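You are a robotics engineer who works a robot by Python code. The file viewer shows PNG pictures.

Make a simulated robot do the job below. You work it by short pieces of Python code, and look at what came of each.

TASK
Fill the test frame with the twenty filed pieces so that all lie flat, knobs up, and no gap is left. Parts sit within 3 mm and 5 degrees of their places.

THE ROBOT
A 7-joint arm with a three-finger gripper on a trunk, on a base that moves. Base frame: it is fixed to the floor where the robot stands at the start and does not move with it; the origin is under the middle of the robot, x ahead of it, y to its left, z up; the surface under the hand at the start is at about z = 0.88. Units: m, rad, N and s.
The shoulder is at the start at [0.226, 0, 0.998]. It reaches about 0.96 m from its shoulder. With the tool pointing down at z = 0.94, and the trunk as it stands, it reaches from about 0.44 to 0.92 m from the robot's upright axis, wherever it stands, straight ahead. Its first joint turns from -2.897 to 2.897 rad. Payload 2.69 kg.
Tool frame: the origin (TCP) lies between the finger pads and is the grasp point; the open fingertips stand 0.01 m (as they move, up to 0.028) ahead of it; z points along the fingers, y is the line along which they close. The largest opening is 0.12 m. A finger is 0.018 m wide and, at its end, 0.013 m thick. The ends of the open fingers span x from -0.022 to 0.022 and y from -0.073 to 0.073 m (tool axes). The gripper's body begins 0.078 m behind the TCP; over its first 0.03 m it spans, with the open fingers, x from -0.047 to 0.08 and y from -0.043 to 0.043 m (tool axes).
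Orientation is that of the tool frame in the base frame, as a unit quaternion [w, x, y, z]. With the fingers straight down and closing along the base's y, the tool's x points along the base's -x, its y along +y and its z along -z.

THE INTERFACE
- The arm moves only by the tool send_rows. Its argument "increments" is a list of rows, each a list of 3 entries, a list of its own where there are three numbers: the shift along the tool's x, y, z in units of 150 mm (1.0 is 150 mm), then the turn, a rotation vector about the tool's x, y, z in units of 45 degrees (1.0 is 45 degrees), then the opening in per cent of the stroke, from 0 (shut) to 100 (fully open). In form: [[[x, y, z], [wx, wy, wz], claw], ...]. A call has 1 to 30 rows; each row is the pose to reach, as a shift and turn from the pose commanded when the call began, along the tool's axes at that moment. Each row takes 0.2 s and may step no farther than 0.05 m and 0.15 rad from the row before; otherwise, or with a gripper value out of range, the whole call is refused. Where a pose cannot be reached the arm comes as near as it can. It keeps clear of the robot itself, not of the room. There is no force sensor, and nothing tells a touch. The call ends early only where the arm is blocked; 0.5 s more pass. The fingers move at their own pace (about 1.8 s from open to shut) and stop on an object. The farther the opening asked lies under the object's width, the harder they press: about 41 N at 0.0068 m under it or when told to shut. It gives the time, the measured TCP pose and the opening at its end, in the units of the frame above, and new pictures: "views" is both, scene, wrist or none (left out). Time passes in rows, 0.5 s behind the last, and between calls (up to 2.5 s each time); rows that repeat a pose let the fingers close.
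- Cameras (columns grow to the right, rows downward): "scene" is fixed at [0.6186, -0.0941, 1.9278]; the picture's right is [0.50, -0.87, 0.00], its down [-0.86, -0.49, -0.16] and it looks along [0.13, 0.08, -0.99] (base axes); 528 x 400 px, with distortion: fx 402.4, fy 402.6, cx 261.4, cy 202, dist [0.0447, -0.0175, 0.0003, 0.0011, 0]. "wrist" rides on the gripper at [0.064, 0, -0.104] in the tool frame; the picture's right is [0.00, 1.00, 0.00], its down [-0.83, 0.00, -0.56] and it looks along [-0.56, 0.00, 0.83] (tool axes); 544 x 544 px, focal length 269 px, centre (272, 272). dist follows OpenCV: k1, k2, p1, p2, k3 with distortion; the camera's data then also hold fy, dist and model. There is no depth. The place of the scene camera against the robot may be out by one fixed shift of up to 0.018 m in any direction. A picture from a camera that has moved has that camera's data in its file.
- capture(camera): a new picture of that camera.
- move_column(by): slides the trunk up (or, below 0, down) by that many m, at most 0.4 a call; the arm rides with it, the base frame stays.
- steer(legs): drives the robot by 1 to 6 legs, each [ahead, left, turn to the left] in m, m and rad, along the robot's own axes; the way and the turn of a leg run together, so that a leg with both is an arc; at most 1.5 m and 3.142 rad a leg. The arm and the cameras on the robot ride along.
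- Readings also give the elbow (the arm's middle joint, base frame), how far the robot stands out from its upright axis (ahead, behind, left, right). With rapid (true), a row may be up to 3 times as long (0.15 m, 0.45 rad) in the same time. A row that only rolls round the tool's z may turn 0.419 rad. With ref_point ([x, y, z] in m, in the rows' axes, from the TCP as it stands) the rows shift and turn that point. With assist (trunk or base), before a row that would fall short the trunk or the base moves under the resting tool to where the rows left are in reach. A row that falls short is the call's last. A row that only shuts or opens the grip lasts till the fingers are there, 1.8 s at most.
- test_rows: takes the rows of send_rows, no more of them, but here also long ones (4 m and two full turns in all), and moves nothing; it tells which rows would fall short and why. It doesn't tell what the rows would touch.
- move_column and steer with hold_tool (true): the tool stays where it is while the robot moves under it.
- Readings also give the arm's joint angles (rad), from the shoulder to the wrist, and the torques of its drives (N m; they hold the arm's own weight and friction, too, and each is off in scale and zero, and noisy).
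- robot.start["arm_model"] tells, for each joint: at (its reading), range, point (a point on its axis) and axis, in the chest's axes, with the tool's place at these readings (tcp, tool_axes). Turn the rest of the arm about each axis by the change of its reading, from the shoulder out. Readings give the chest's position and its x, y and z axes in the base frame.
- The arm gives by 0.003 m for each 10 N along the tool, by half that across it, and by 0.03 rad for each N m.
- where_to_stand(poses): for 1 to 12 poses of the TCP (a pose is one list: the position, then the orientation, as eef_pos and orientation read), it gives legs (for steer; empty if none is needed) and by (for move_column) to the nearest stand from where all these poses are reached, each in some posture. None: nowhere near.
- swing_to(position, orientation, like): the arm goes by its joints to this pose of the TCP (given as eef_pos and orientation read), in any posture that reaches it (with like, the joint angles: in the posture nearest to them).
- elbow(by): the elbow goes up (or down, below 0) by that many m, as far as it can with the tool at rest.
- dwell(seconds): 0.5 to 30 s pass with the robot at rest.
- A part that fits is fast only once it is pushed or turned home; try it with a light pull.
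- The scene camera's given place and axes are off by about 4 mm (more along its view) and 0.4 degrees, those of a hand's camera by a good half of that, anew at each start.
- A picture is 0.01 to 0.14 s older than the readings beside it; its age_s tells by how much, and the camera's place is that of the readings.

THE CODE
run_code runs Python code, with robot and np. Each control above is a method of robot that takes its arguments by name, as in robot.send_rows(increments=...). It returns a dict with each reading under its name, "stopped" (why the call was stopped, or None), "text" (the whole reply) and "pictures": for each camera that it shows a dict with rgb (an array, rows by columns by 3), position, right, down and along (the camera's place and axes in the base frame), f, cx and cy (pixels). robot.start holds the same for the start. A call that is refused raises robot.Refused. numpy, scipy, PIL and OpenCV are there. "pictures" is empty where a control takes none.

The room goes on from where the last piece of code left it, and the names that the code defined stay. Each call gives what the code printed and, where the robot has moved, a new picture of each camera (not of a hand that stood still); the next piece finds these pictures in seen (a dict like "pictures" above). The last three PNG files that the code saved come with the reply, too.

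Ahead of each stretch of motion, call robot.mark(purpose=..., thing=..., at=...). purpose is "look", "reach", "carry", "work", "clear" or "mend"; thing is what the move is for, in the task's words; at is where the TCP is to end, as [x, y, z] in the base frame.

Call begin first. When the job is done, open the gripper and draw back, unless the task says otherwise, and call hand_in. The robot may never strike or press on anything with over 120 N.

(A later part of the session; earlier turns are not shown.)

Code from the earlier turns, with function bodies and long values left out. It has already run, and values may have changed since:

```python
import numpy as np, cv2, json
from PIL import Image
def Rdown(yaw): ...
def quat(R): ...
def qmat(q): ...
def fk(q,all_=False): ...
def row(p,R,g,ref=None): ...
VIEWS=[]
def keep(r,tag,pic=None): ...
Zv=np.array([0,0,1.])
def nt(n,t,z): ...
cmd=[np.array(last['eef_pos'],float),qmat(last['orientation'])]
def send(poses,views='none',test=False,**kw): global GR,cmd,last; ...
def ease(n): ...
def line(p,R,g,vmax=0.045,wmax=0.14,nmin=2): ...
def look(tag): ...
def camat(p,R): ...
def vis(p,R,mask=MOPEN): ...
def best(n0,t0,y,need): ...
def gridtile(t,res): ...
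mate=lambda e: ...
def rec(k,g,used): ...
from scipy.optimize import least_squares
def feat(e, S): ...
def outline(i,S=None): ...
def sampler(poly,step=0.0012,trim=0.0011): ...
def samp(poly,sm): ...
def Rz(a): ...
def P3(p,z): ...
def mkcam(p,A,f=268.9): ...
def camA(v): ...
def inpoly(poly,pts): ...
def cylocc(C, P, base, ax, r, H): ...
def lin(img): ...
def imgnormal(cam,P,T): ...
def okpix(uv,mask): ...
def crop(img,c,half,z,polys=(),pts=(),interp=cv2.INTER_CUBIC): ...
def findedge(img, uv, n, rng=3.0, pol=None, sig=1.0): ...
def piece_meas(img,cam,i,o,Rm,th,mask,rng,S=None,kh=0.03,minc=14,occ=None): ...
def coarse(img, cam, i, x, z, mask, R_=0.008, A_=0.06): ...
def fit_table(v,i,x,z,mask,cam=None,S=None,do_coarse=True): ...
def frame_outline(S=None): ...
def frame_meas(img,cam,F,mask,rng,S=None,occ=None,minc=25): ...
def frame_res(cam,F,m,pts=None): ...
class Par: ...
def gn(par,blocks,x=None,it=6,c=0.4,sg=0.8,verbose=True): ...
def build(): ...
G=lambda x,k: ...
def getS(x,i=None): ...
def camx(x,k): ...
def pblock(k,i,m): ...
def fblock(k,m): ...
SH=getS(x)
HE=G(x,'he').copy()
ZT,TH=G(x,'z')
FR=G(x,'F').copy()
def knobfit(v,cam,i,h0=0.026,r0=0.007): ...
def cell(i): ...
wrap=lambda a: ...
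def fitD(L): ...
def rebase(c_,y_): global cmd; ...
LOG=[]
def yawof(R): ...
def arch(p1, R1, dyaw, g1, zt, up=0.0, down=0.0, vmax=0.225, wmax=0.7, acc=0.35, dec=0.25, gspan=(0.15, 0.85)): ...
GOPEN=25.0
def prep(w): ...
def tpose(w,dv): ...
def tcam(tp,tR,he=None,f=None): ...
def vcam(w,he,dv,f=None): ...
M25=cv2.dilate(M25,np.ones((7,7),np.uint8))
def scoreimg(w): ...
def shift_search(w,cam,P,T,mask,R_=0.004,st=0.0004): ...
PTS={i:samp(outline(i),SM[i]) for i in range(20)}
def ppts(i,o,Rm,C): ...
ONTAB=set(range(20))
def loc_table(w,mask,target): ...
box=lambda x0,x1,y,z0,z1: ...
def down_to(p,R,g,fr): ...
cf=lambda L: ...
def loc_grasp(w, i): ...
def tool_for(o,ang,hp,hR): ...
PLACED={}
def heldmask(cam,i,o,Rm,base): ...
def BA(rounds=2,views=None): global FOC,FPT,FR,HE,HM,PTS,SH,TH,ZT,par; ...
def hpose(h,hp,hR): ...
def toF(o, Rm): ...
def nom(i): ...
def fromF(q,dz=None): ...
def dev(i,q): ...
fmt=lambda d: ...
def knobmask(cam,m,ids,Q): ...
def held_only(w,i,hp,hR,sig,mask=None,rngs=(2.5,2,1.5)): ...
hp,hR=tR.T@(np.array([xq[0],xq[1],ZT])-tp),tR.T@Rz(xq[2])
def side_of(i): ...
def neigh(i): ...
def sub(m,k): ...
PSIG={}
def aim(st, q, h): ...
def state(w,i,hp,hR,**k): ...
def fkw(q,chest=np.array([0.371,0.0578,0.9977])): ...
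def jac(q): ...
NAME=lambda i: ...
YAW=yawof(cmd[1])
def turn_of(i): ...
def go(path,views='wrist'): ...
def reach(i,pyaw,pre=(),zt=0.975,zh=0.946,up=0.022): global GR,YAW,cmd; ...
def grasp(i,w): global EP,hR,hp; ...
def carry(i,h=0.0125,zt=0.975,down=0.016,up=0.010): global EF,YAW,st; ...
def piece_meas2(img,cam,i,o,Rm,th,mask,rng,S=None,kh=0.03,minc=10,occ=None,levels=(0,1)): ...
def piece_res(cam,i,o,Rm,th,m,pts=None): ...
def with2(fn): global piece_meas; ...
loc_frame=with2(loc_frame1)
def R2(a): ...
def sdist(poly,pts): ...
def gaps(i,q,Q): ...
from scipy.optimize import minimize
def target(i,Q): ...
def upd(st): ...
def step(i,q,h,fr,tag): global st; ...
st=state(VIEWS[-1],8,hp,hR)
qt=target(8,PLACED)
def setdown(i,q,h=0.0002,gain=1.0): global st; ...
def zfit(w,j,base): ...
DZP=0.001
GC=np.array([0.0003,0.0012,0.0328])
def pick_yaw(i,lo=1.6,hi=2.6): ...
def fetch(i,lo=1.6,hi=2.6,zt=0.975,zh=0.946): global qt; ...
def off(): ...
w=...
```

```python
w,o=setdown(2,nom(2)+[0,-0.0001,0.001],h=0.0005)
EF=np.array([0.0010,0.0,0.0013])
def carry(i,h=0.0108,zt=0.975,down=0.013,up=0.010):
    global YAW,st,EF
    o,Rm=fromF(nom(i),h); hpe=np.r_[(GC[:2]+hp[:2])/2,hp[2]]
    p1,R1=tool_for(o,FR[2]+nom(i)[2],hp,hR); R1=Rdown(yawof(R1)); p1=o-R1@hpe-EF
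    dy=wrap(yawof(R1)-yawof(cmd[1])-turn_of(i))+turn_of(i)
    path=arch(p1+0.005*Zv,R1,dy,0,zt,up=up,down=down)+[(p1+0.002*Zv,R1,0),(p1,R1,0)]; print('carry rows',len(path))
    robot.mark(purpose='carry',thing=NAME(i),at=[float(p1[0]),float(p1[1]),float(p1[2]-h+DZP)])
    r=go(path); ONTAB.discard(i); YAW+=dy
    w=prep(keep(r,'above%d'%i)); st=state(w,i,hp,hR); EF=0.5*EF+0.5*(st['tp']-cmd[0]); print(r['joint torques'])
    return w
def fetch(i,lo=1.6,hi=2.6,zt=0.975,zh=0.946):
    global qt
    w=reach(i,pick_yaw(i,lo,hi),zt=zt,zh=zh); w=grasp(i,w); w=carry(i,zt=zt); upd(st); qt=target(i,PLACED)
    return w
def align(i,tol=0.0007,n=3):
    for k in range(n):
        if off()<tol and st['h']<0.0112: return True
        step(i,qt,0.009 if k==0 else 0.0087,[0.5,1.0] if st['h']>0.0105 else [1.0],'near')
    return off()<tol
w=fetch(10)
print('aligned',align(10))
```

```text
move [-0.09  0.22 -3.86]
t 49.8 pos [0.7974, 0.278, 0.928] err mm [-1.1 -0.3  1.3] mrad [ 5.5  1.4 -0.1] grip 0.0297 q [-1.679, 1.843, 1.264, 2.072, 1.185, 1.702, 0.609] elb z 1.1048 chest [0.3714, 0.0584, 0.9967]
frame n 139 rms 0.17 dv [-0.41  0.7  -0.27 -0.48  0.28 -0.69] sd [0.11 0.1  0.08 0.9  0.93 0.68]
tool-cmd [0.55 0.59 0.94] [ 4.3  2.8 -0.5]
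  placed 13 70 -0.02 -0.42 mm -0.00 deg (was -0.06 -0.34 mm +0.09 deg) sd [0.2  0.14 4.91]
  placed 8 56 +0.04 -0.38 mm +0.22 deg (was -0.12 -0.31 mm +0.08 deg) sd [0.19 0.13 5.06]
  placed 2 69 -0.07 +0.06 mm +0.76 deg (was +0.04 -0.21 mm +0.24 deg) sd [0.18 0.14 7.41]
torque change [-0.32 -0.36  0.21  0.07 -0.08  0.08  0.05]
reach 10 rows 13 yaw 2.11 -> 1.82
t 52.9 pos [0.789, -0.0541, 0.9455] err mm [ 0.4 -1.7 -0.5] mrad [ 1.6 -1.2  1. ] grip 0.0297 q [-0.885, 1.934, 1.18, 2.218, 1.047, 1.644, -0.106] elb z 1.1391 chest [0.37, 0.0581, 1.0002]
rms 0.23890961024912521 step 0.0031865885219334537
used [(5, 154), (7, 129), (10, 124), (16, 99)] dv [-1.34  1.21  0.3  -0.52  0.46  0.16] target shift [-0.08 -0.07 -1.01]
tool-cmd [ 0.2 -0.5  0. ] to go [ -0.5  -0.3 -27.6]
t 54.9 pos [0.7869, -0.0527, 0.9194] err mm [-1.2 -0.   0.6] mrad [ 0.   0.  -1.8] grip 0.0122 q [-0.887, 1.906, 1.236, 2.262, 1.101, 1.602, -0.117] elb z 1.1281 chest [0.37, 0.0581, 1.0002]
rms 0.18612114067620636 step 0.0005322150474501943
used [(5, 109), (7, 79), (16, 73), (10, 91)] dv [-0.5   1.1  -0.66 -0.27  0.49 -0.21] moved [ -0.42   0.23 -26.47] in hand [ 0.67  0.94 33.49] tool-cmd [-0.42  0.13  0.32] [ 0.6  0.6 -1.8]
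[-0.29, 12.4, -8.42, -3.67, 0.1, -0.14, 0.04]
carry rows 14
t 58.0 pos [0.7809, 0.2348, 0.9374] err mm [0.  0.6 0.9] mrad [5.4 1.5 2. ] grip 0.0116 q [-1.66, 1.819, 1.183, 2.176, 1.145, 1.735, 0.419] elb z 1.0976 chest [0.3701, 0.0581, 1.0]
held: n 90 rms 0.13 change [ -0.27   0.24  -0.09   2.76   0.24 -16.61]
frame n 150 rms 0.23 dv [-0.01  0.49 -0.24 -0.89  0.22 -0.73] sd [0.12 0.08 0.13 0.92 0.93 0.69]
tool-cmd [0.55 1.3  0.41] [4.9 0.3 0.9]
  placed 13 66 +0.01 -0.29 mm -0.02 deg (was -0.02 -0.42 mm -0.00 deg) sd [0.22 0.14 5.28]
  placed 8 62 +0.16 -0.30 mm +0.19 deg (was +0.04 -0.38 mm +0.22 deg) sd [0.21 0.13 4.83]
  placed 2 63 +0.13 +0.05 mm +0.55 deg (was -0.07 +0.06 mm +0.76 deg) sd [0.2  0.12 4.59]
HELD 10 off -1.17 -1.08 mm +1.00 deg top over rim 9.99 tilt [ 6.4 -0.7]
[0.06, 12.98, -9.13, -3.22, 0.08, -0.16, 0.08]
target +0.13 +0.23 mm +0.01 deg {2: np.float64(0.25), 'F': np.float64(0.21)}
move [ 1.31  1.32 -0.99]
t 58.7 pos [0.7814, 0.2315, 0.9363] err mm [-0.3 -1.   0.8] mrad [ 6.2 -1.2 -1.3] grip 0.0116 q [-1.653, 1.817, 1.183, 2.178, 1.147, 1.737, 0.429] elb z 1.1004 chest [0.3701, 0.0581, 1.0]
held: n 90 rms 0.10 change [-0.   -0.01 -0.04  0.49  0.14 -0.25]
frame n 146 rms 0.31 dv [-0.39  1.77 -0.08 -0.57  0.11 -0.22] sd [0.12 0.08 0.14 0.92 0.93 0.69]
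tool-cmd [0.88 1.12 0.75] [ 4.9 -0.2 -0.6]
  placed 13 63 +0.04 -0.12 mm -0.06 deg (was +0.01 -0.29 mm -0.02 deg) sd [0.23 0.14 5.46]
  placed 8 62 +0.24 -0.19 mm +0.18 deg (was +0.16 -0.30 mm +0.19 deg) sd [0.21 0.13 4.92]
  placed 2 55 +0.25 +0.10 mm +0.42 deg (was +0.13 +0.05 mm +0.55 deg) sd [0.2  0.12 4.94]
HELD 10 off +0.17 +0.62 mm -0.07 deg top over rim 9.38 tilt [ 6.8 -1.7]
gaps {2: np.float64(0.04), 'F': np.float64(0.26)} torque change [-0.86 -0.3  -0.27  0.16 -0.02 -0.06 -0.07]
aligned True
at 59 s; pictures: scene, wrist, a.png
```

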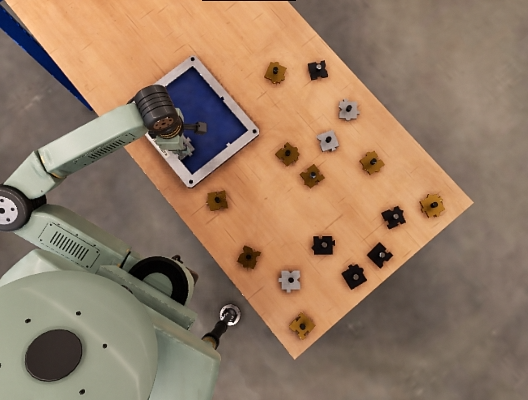

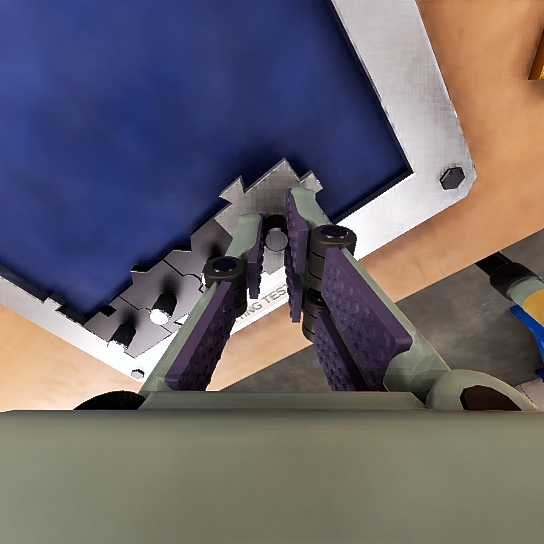

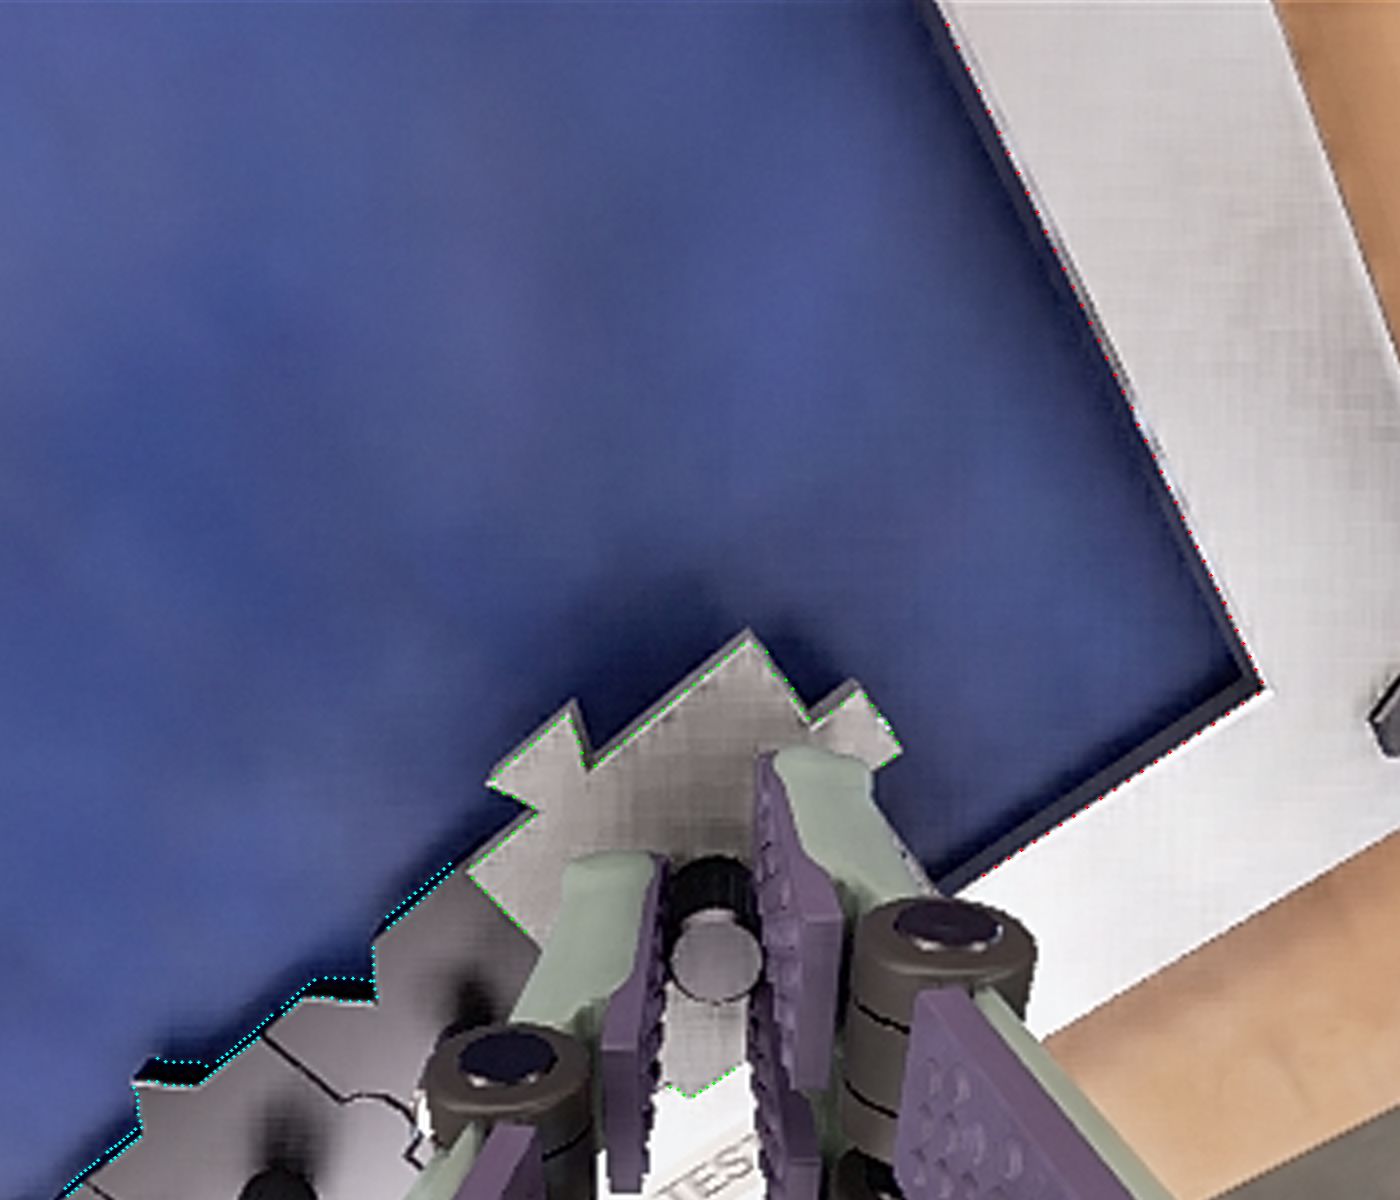

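```python
def insert(i,q=None):
    w=step(i,qt if q is None else q,0.0045,[0.15,0.4,0.7,1.0],'in')
    return st['h']<0.0062
ok=insert(10); print('entered',ok)
if ok: w,o=setdown(10,nom(10)+[0.0001,0.0001,0],h=0.0005)
```

```text
move [-0.04 -0.4  -4.88]
t 60.0 pos [0.7809, 0.2334, 0.9304] err mm [-0.4  0.8 -0.3] mrad [ 5.2 -3.  -2.5] grip 0.0116 q [-1.655, 1.812, 1.194, 2.187, 1.157, 1.728, 0.428] elb z 1.0962 chest [0.3701, 0.0582, 0.9999]
held: n 90 rms 0.07 change [ 0.02  0.04 -0.03  0.72 -0.46  0.89]
frame n 141 rms 0.32 dv [ 0.27  0.47  0.1  -0.48  0.05  0.03] sd [0.12 0.08 0.14 0.91 0.93 0.7 ]
tool-cmd [ 0.81  0.71 -0.02] [ 5.  -1.8 -2.9]
  placed 13 66 +0.04 -0.17 mm -0.07 deg (was +0.01 -0.29 mm -0.02 deg) sd [0.23 0.14 5.42]
  placed 8 60 +0.28 -0.22 mm +0.15 deg (was +0.16 -0.30 mm +0.19 deg) sd [0.21 0.13 4.98]
  placed 2 59 +0.26 +0.05 mm +0.43 deg (was +0.13 +0.05 mm +0.55 deg) sd [0.2  0.12 4.74]
HELD 10 off +0.56 +0.35 mm -0.17 deg top over rim 3.76 tilt [ 8.3 -3.2]
gaps {2: np.float64(0.44), 'F': np.float64(-0.13)} torque change [ 0.25  0.27  0.18 -0.13 -0.17  0.1   0.07]
entered True
move [-0.47 -0.25 -3.26]
t 61.1 pos [0.7814, 0.2324, 0.9284] err mm [ 0.2 -0.8  1. ] mrad [ 5.2 -3.  -5.5] grip 0.0298 q [-1.655, 1.808, 1.199, 2.19, 1.164, 1.724, 0.428] elb z 1.0948 chest [0.37, 0.0581, 1.0]
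frame n 127 rms 0.20 dv [-0.31  0.18 -0.3  -0.5   0.26  0.44] sd [0.12 0.07 0.13 0.91 0.93 0.7 ]
tool-cmd [1.01 0.1  0.55] [ 5.  -1.  -4.9]
  placed 13 64 +0.04 -0.21 mm -0.09 deg (was +0.01 -0.29 mm -0.02 deg) sd [0.23 0.14 5.34]
  placed 8 61 +0.25 -0.27 mm +0.16 deg (was +0.16 -0.30 mm +0.19 deg) sd [0.21 0.13 4.87]
  placed 2 49 +0.28 +0.01 mm +0.42 deg (was +0.13 +0.05 mm +0.55 deg) sd [0.22 0.12 4.82]
  placed 10 60 +0.76 +0.53 mm +0.18 deg (was +0.33 +0.22 mm -0.17 deg) sd [0.16 0.11 4.64]
torque change [ 0.62  0.7   0.68 -0.07 -0.02  0.13  0.08]
at 61 s; pictures: scene, wrist, a.png
```

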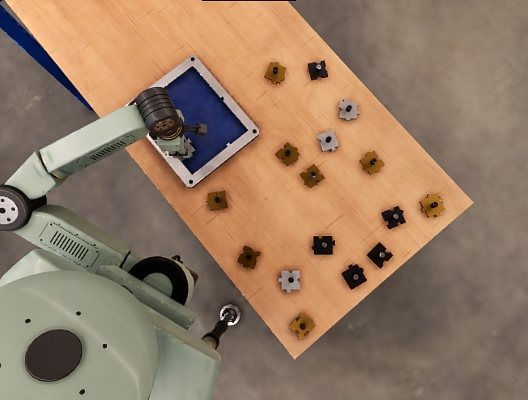

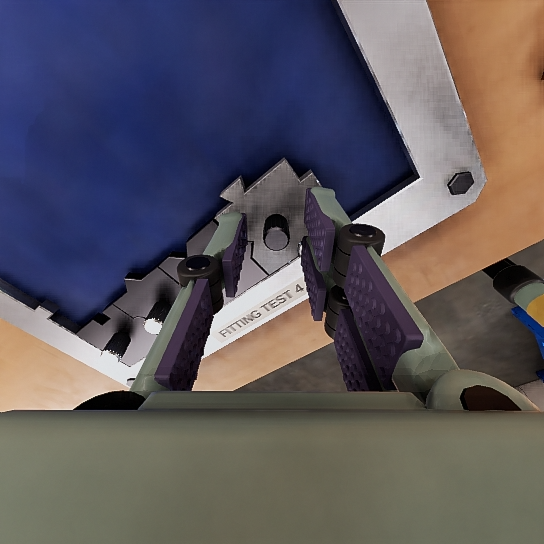

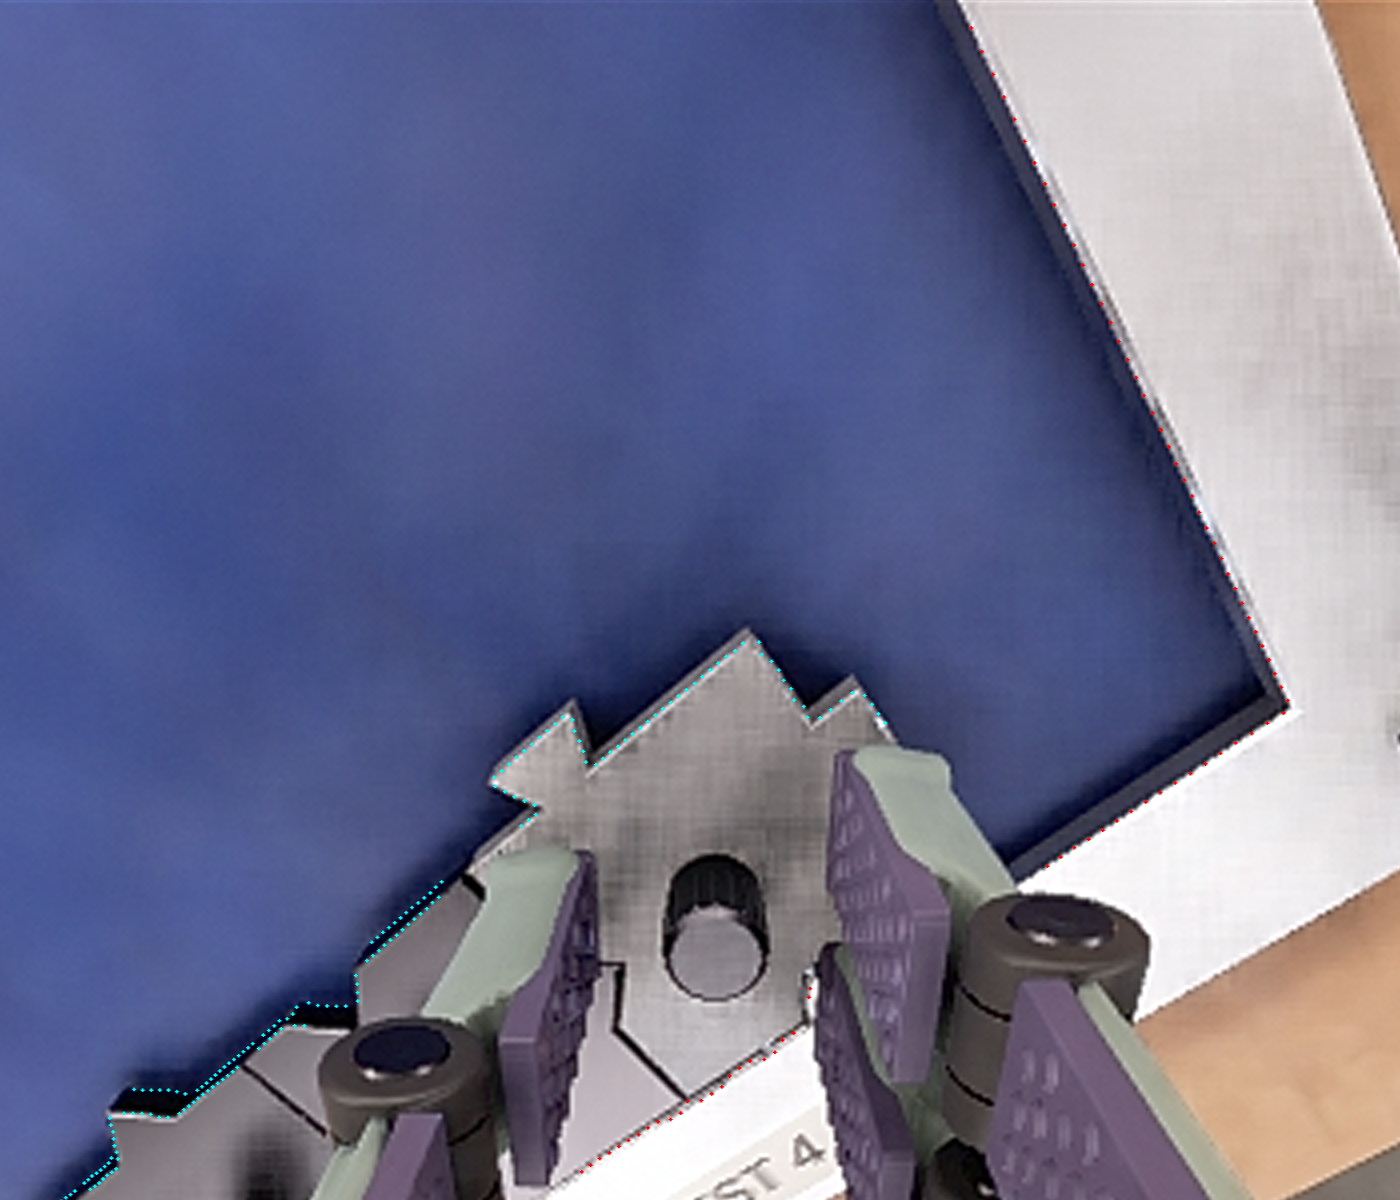

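```python
for j in PLACED: PSIG[j]=[.0002,.0002,.005]
PLACED[10]-=[0.00015,0.0001,0]
w=fetch(15,2.5,3.1)
print('aligned',align(15,tol=0.0005))
```

```text
reach 15 rows 18 yaw 2.12 -> 1.31
t 65.1 pos [0.7953, -0.3556, 0.9457] err mm [-0.3 -0.4 -0.3] mrad [ 5.6 -0.7 -1.8] grip 0.0298 q [0.07, 1.941, 1.464, 1.576, 1.197, 1.674, 0.147] elb z 1.1328 chest [0.37, 0.0582, 1.0002]
rms 0.1905902010959494 step 0.0018780023982018213
used [(11, 20), (12, 135), (15, 94), (17, 104)] dv [-0.41  0.29 -0.35  0.02 -0.41  0.23] target shift [-0.08  0.06 -1.31]
tool-cmd [-0.  -0.3 -1.7] to go [ -0.   -0.4 -25.9]
t 66.9 pos [0.7941, -0.3551, 0.9182] err mm [-1.4  0.6 -2.3] mrad [4.4 0.9 1. ] grip 0.0118 q [0.063, 1.911, 1.494, 1.614, 1.227, 1.635, 0.131] elb z 1.123 chest [0.3701, 0.0581, 1.0002]
rms 0.17269304921118087 step 3.260249495102782e-05
used [(12, 130), (17, 129), (15, 69)] dv [ 0.4   0.44  0.2   0.12 -0.21  0.01] moved [-0.4   0.06 12.32] in hand [ 0.82  1.04 32.49] tool-cmd [-0.35  0.32 -2.36] [4.3 0.2 0.8]
[-0.34, 18.11, -10.35, -2.7, -0.02, -0.15, 0.08]
carry rows 20
t 71.2 pos [0.7642, 0.1893, 0.938] err mm [0.7 0.5 2. ] mrad [ 2.7  3.6 -2.8] grip 0.0112 q [-1.632, 1.843, 1.143, 2.279, 1.087, 1.703, -0.377] elb z 1.1098 chest [0.3719, 0.058, 0.9998]
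held: n 86 rms 0.16 change [-0.64  0.21 -0.01  0.13  3.8  -5.65]
frame n 112 rms 0.39 dv [-0.73  0.36 -1.05 -0.77  0.1  -0.47] sd [0.14 0.11 0.2  0.95 0.98 0.85]
tool-cmd [0.99 1.25 1.38] [ 2.9  3.3 -3.2]
  placed 8 37 +0.26 -0.13 mm +0.20 deg (was +0.25 -0.27 mm +0.16 deg) sd [0.18 0.12 4.35]
  placed 2 66 +0.30 +0.12 mm +0.44 deg (was +0.28 +0.01 mm +0.42 deg) sd [0.15 0.1  3.41]
  placed 10 50 +0.60 +0.65 mm +0.34 deg (was +0.61 +0.43 mm +0.18 deg) sd [0.15 0.11 3.35]
HELD 15 off -0.55 -0.53 mm +0.14 deg top over rim 11.33 tilt [ 3.  -3.8]
[-0.3, 11.75, -8.58, -3.81, 0.1, -0.17, 0.08]
target +0.09 +0.27 mm -0.02 deg {10: np.float64(-0.19), 'F': np.float64(0.38)}
move [ 0.64  0.8  -2.33]
t 71.9 pos [0.7652, 0.1892, 0.9345] err mm [1.2 1.3 0.9] mrad [2.7 3.6 0. ] grip 0.0112 q [-1.632, 1.84, 1.15, 2.283, 1.093, 1.7, -0.38] elb z 1.1079 chest [0.3719, 0.058, 0.9999]
held: n 81 rms 0.13 change [-0.    0.01 -0.    0.03  1.19 -0.14]
frame n 109 rms 0.38 dv [-1.02  0.38  0.14 -0.38  0.12 -0.71] sd [0.14 0.11 0.19 0.95 0.98 0.86]
tool-cmd [0.78 1.47 0.93] [ 3.9  2.4 -0.7]
  placed 8 35 +0.27 -0.09 mm +0.18 deg (was +0.26 -0.13 mm +0.20 deg) sd [0.18 0.12 4.43]
  placed 2 64 +0.34 +0.21 mm +0.50 deg (was +0.30 +0.12 mm +0.44 deg) sd [0.15 0.1  3.55]
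  placed 10 49 +0.59 +0.77 mm +0.27 deg (was +0.60 +0.65 mm +0.34 deg) sd [0.15 0.11 3.41]
HELD 15 off -0.08 +0.01 mm +0.13 deg top over rim 8.55 tilt [ 4.3 -5.6]
gaps {10: np.float64(-0.55), 'F': np.float64(0.44)} torque change [-0.37  0.2  -0.04 -0.02  0.08 -0.05  0.06]
aligned True
at 72 s; pictures: scene, wrist, a.png
```

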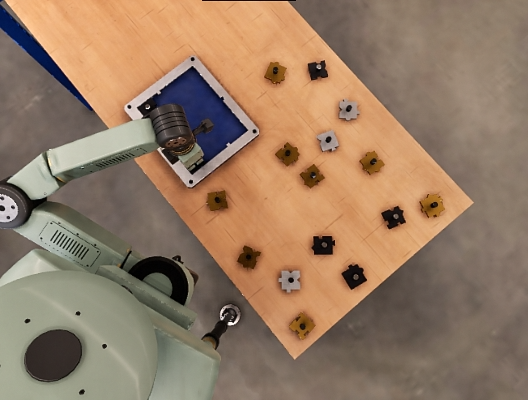

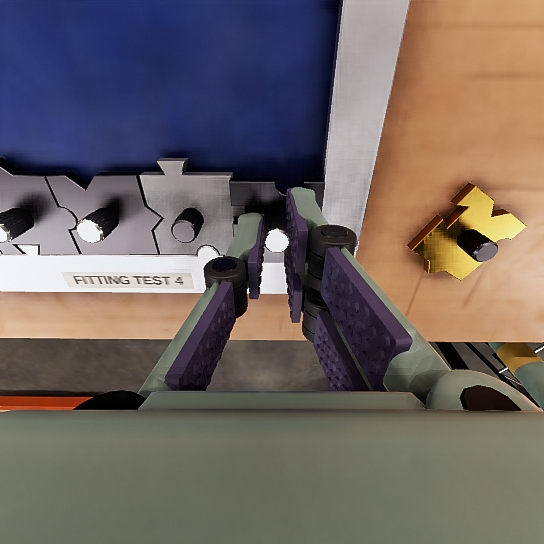

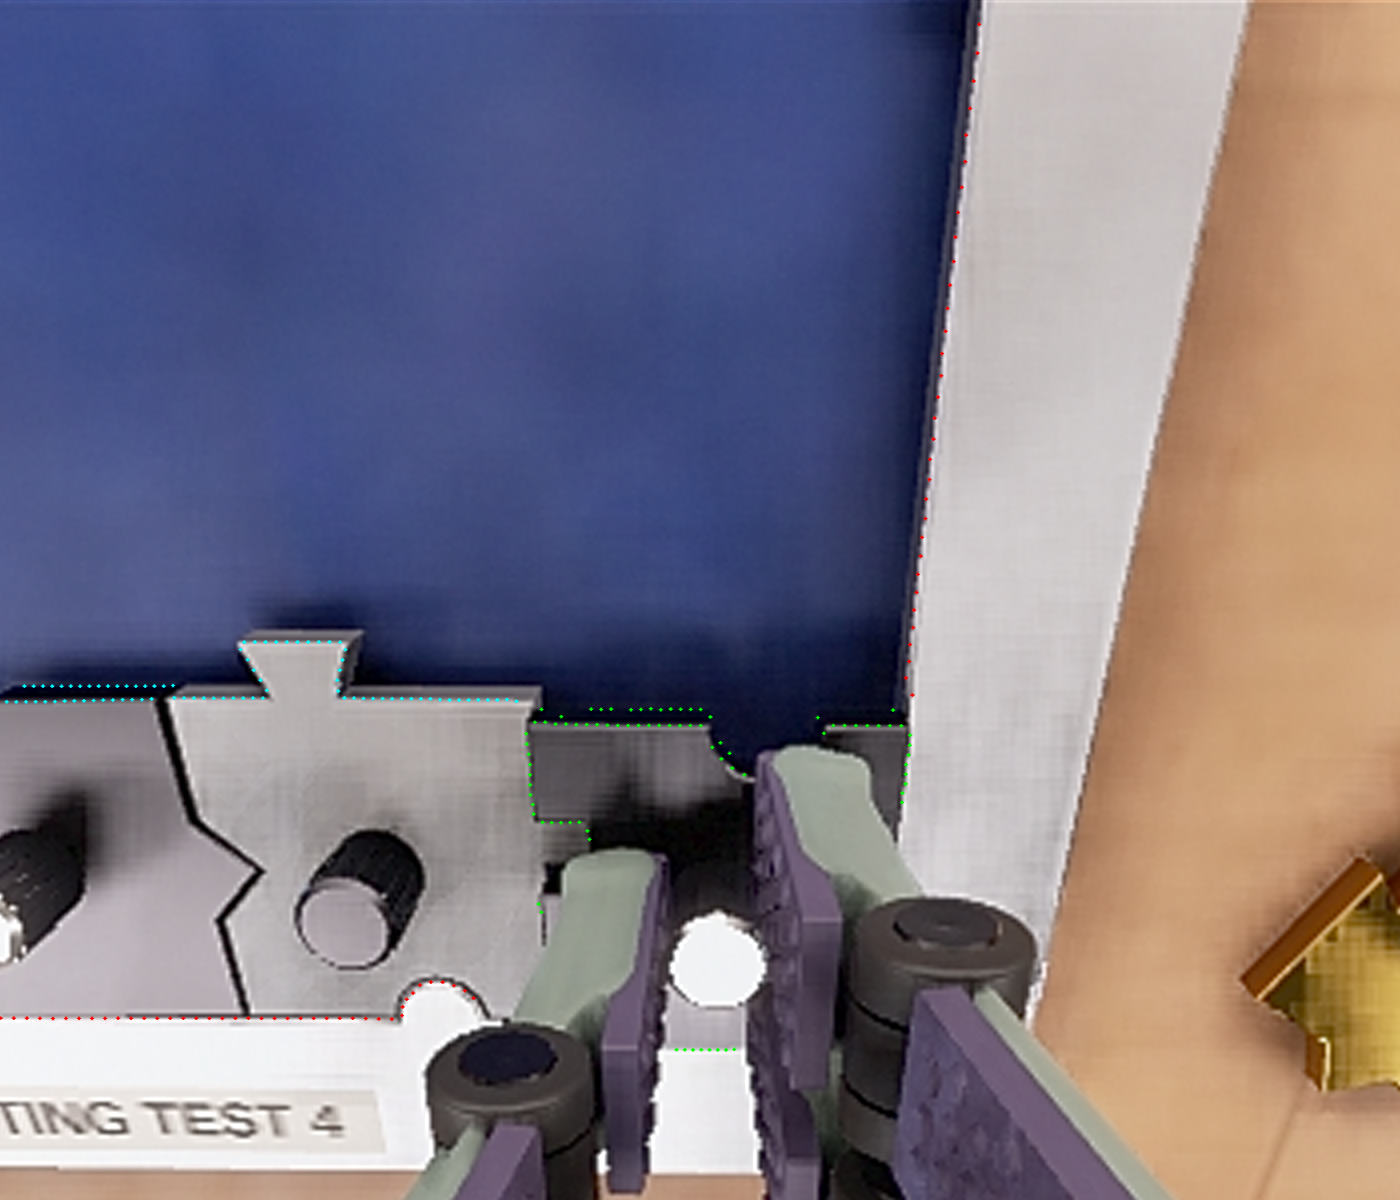

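```python
def target(i,Q,reg=0.08):
    S=dict(SH); S['fc']=0.25; fo=frame_outline(S); ol=outline(i)
    ots=[Q[n_][:2]+outline(n_)@R2(Q[n_][2]).T for n_ in set(neigh(i)) if n_ in Q]
    def f(y):
        q=nom(i)+y*[1e-3,1e-3,1/24]; me=q[:2]+ol@R2(q[2]).T
        ds=np.concatenate([np.r_[sdist(o_,me),sdist(me,o_)] for o_ in ots]+([np.r_[-sdist(fo,me),sdist(me,fo)]] if 'F' in neigh(i) else []))
        return np.log(np.exp(-ds/0.00015).sum()+0.2)*0.15+reg*(y[:2]@y[:2])+0.5*y[2]**2
    y=minimize(f,np.zeros(3),method='Nelder-Mead',options=dict(xatol=0.005,fatol=1e-5,initial_simplex=np.vstack([np.zeros(3),np.eye(3)*0.3]))).x
    q=nom(i)+y*[1e-3,1e-3,1/24]; print('target',fmt(dev(i,q)),{k:round(float(g_)*1e3,2) for k,g_ in gaps(i,q,Q).items()}); return q
qt=target(15,st['Q'])
wv=VIEWS[-1]
Image.fromarray(np.hstack([crop(255*(wv['img']/255)**0.7,np.array(c),28,14) for c in [(328,165),(205,250)]])).save('b.png')
qt=nom(15)+[0.00015,0.00075,0.001]
w=step(15,qt,0.0053,[0.0,0.3,0.65,1.0],'in')
```

```text
target +0.38 +0.69 mm +0.00 deg {10: 0.15, 'F': 0.1}
move [ 0.23  0.74 -3.25]
t 73.0 pos [0.7651, 0.1882, 0.9312] err mm [0.5 0.7 0.8] mrad [2.7 3.6 1.3] grip 0.0112 q [-1.632, 1.836, 1.157, 2.288, 1.1, 1.695, -0.38] elb z 1.1081 chest [0.3719, 0.058, 0.9998]
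held: n 84 rms 0.13 change [ 0.01  0.03 -0.02 -0.01  1.24  0.03]
frame n 106 rms 0.41 dv [-0.52  0.9  -0.54 -0.58  0.12 -0.51] sd [0.14 0.11 0.2  0.95 0.98 0.86]
tool-cmd [0.29 1.97 0.85] [3.  2.7 1.4]
  placed 8 28 +0.26 -0.06 mm +0.22 deg (was +0.26 -0.13 mm +0.20 deg) sd [0.19 0.13 4.55]
  placed 2 64 +0.33 +0.17 mm +0.44 deg (was +0.30 +0.12 mm +0.44 deg) sd [0.16 0.1  3.59]
  placed 10 49 +0.57 +0.83 mm +0.31 deg (was +0.60 +0.65 mm +0.34 deg) sd [0.16 0.11 3.47]
HELD 15 off -0.09 +0.13 mm +0.17 deg top over rim 5.24 tilt [ 3.4 -6.8]
gaps {10: np.float64(-0.53), 'F': np.float64(0.5)} torque change [ 0.52 -0.04  0.09  0.12 -0.04  0.03 -0.09]
at 73 s; pictures: scene, wrist, b.png, a.png
```

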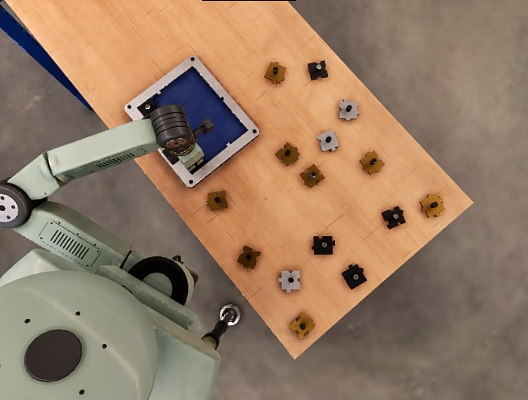

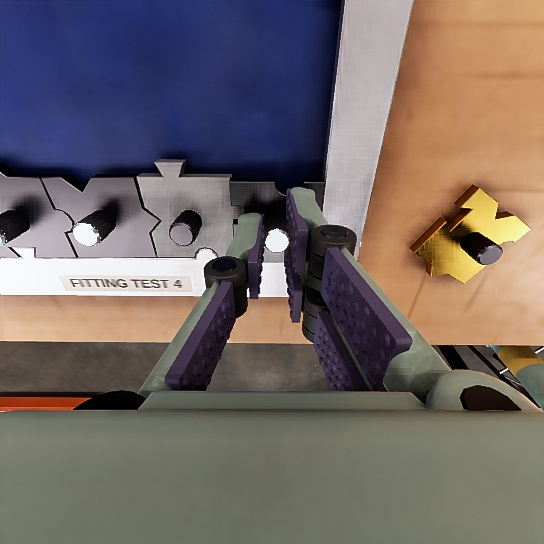

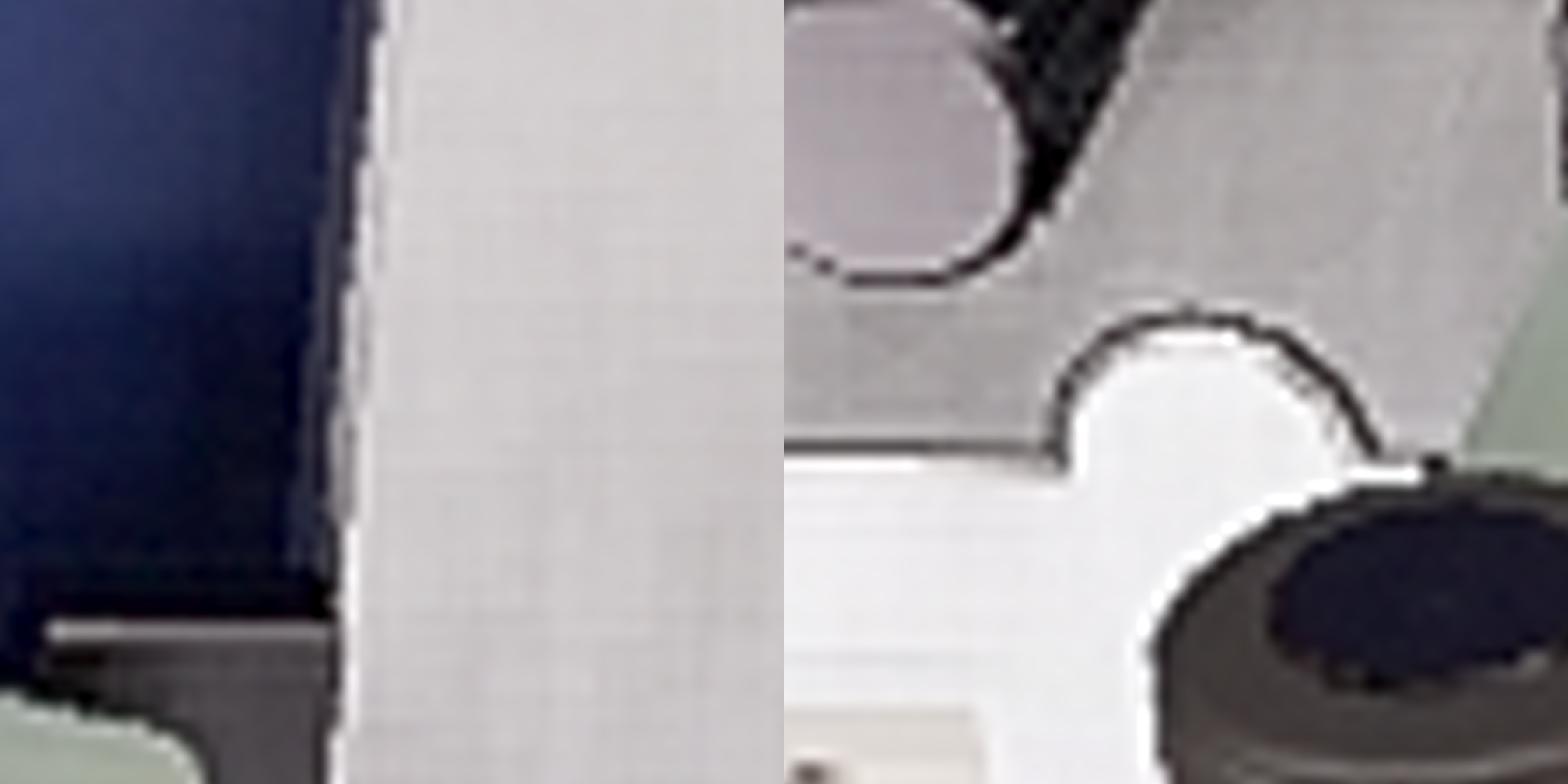

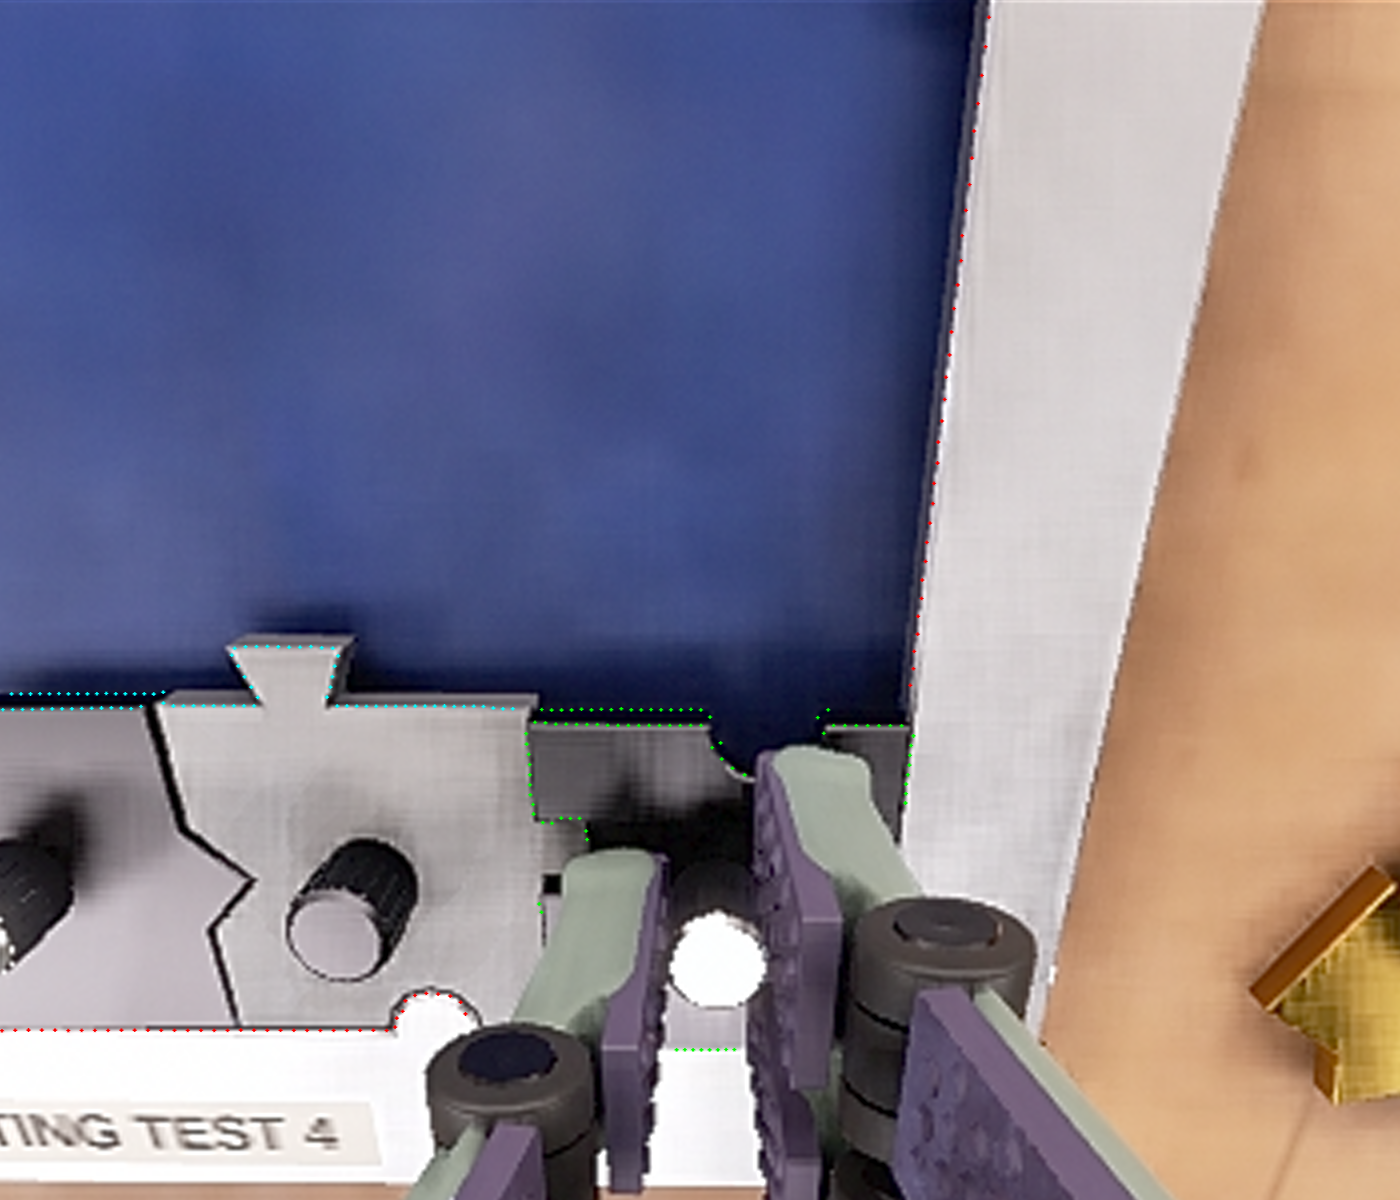

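```python
w,o=setdown(15,nom(15)+[-0.0001,-0.0001,0],h=0.0005)
Image.fromarray(crop(255*(w['img']/255)**0.7,np.array([235,215]),100,7)).save('b.png')
```

```text
move [-0.01 -0.22 -4.74]
t 74.1 pos [0.7633, 0.1881, 0.9266] err mm [-1.1  0.6  0.9] mrad [ 2.3  1.6 -1.5] grip 0.0295 q [-1.634, 1.831, 1.166, 2.3, 1.11, 1.688, -0.382] elb z 1.1057 chest [0.3718, 0.058, 0.9999]
frame n 101 rms 0.35 dv [-0.09  0.35 -0.59 -0.25 -0.01  0.14] sd [0.14 0.1  0.19 0.94 0.98 0.84]
tool-cmd [-0.64  1.12  0.27] [ 3.6  0.1 -0.7]
  placed 8 25 +0.26 -0.05 mm +0.23 deg (was +0.26 -0.13 mm +0.20 deg) sd [0.2  0.13 4.67]
  placed 2 63 +0.35 +0.26 mm +0.47 deg (was +0.30 +0.12 mm +0.44 deg) sd [0.16 0.1  3.46]
  placed 10 50 +0.61 +0.75 mm +0.15 deg (was +0.60 +0.65 mm +0.34 deg) sd [0.15 0.11 3.48]
  placed 15 63 +0.15 +0.08 mm +0.12 deg (was -0.09 +0.01 mm +0.17 deg) sd [0.21 0.13 4.5 ]
torque change [ 0.42  0.24  0.61  0.24 -0.15  0.13 -0.02]
at 74 s; pictures: scene, wrist, a.png, b.png
```

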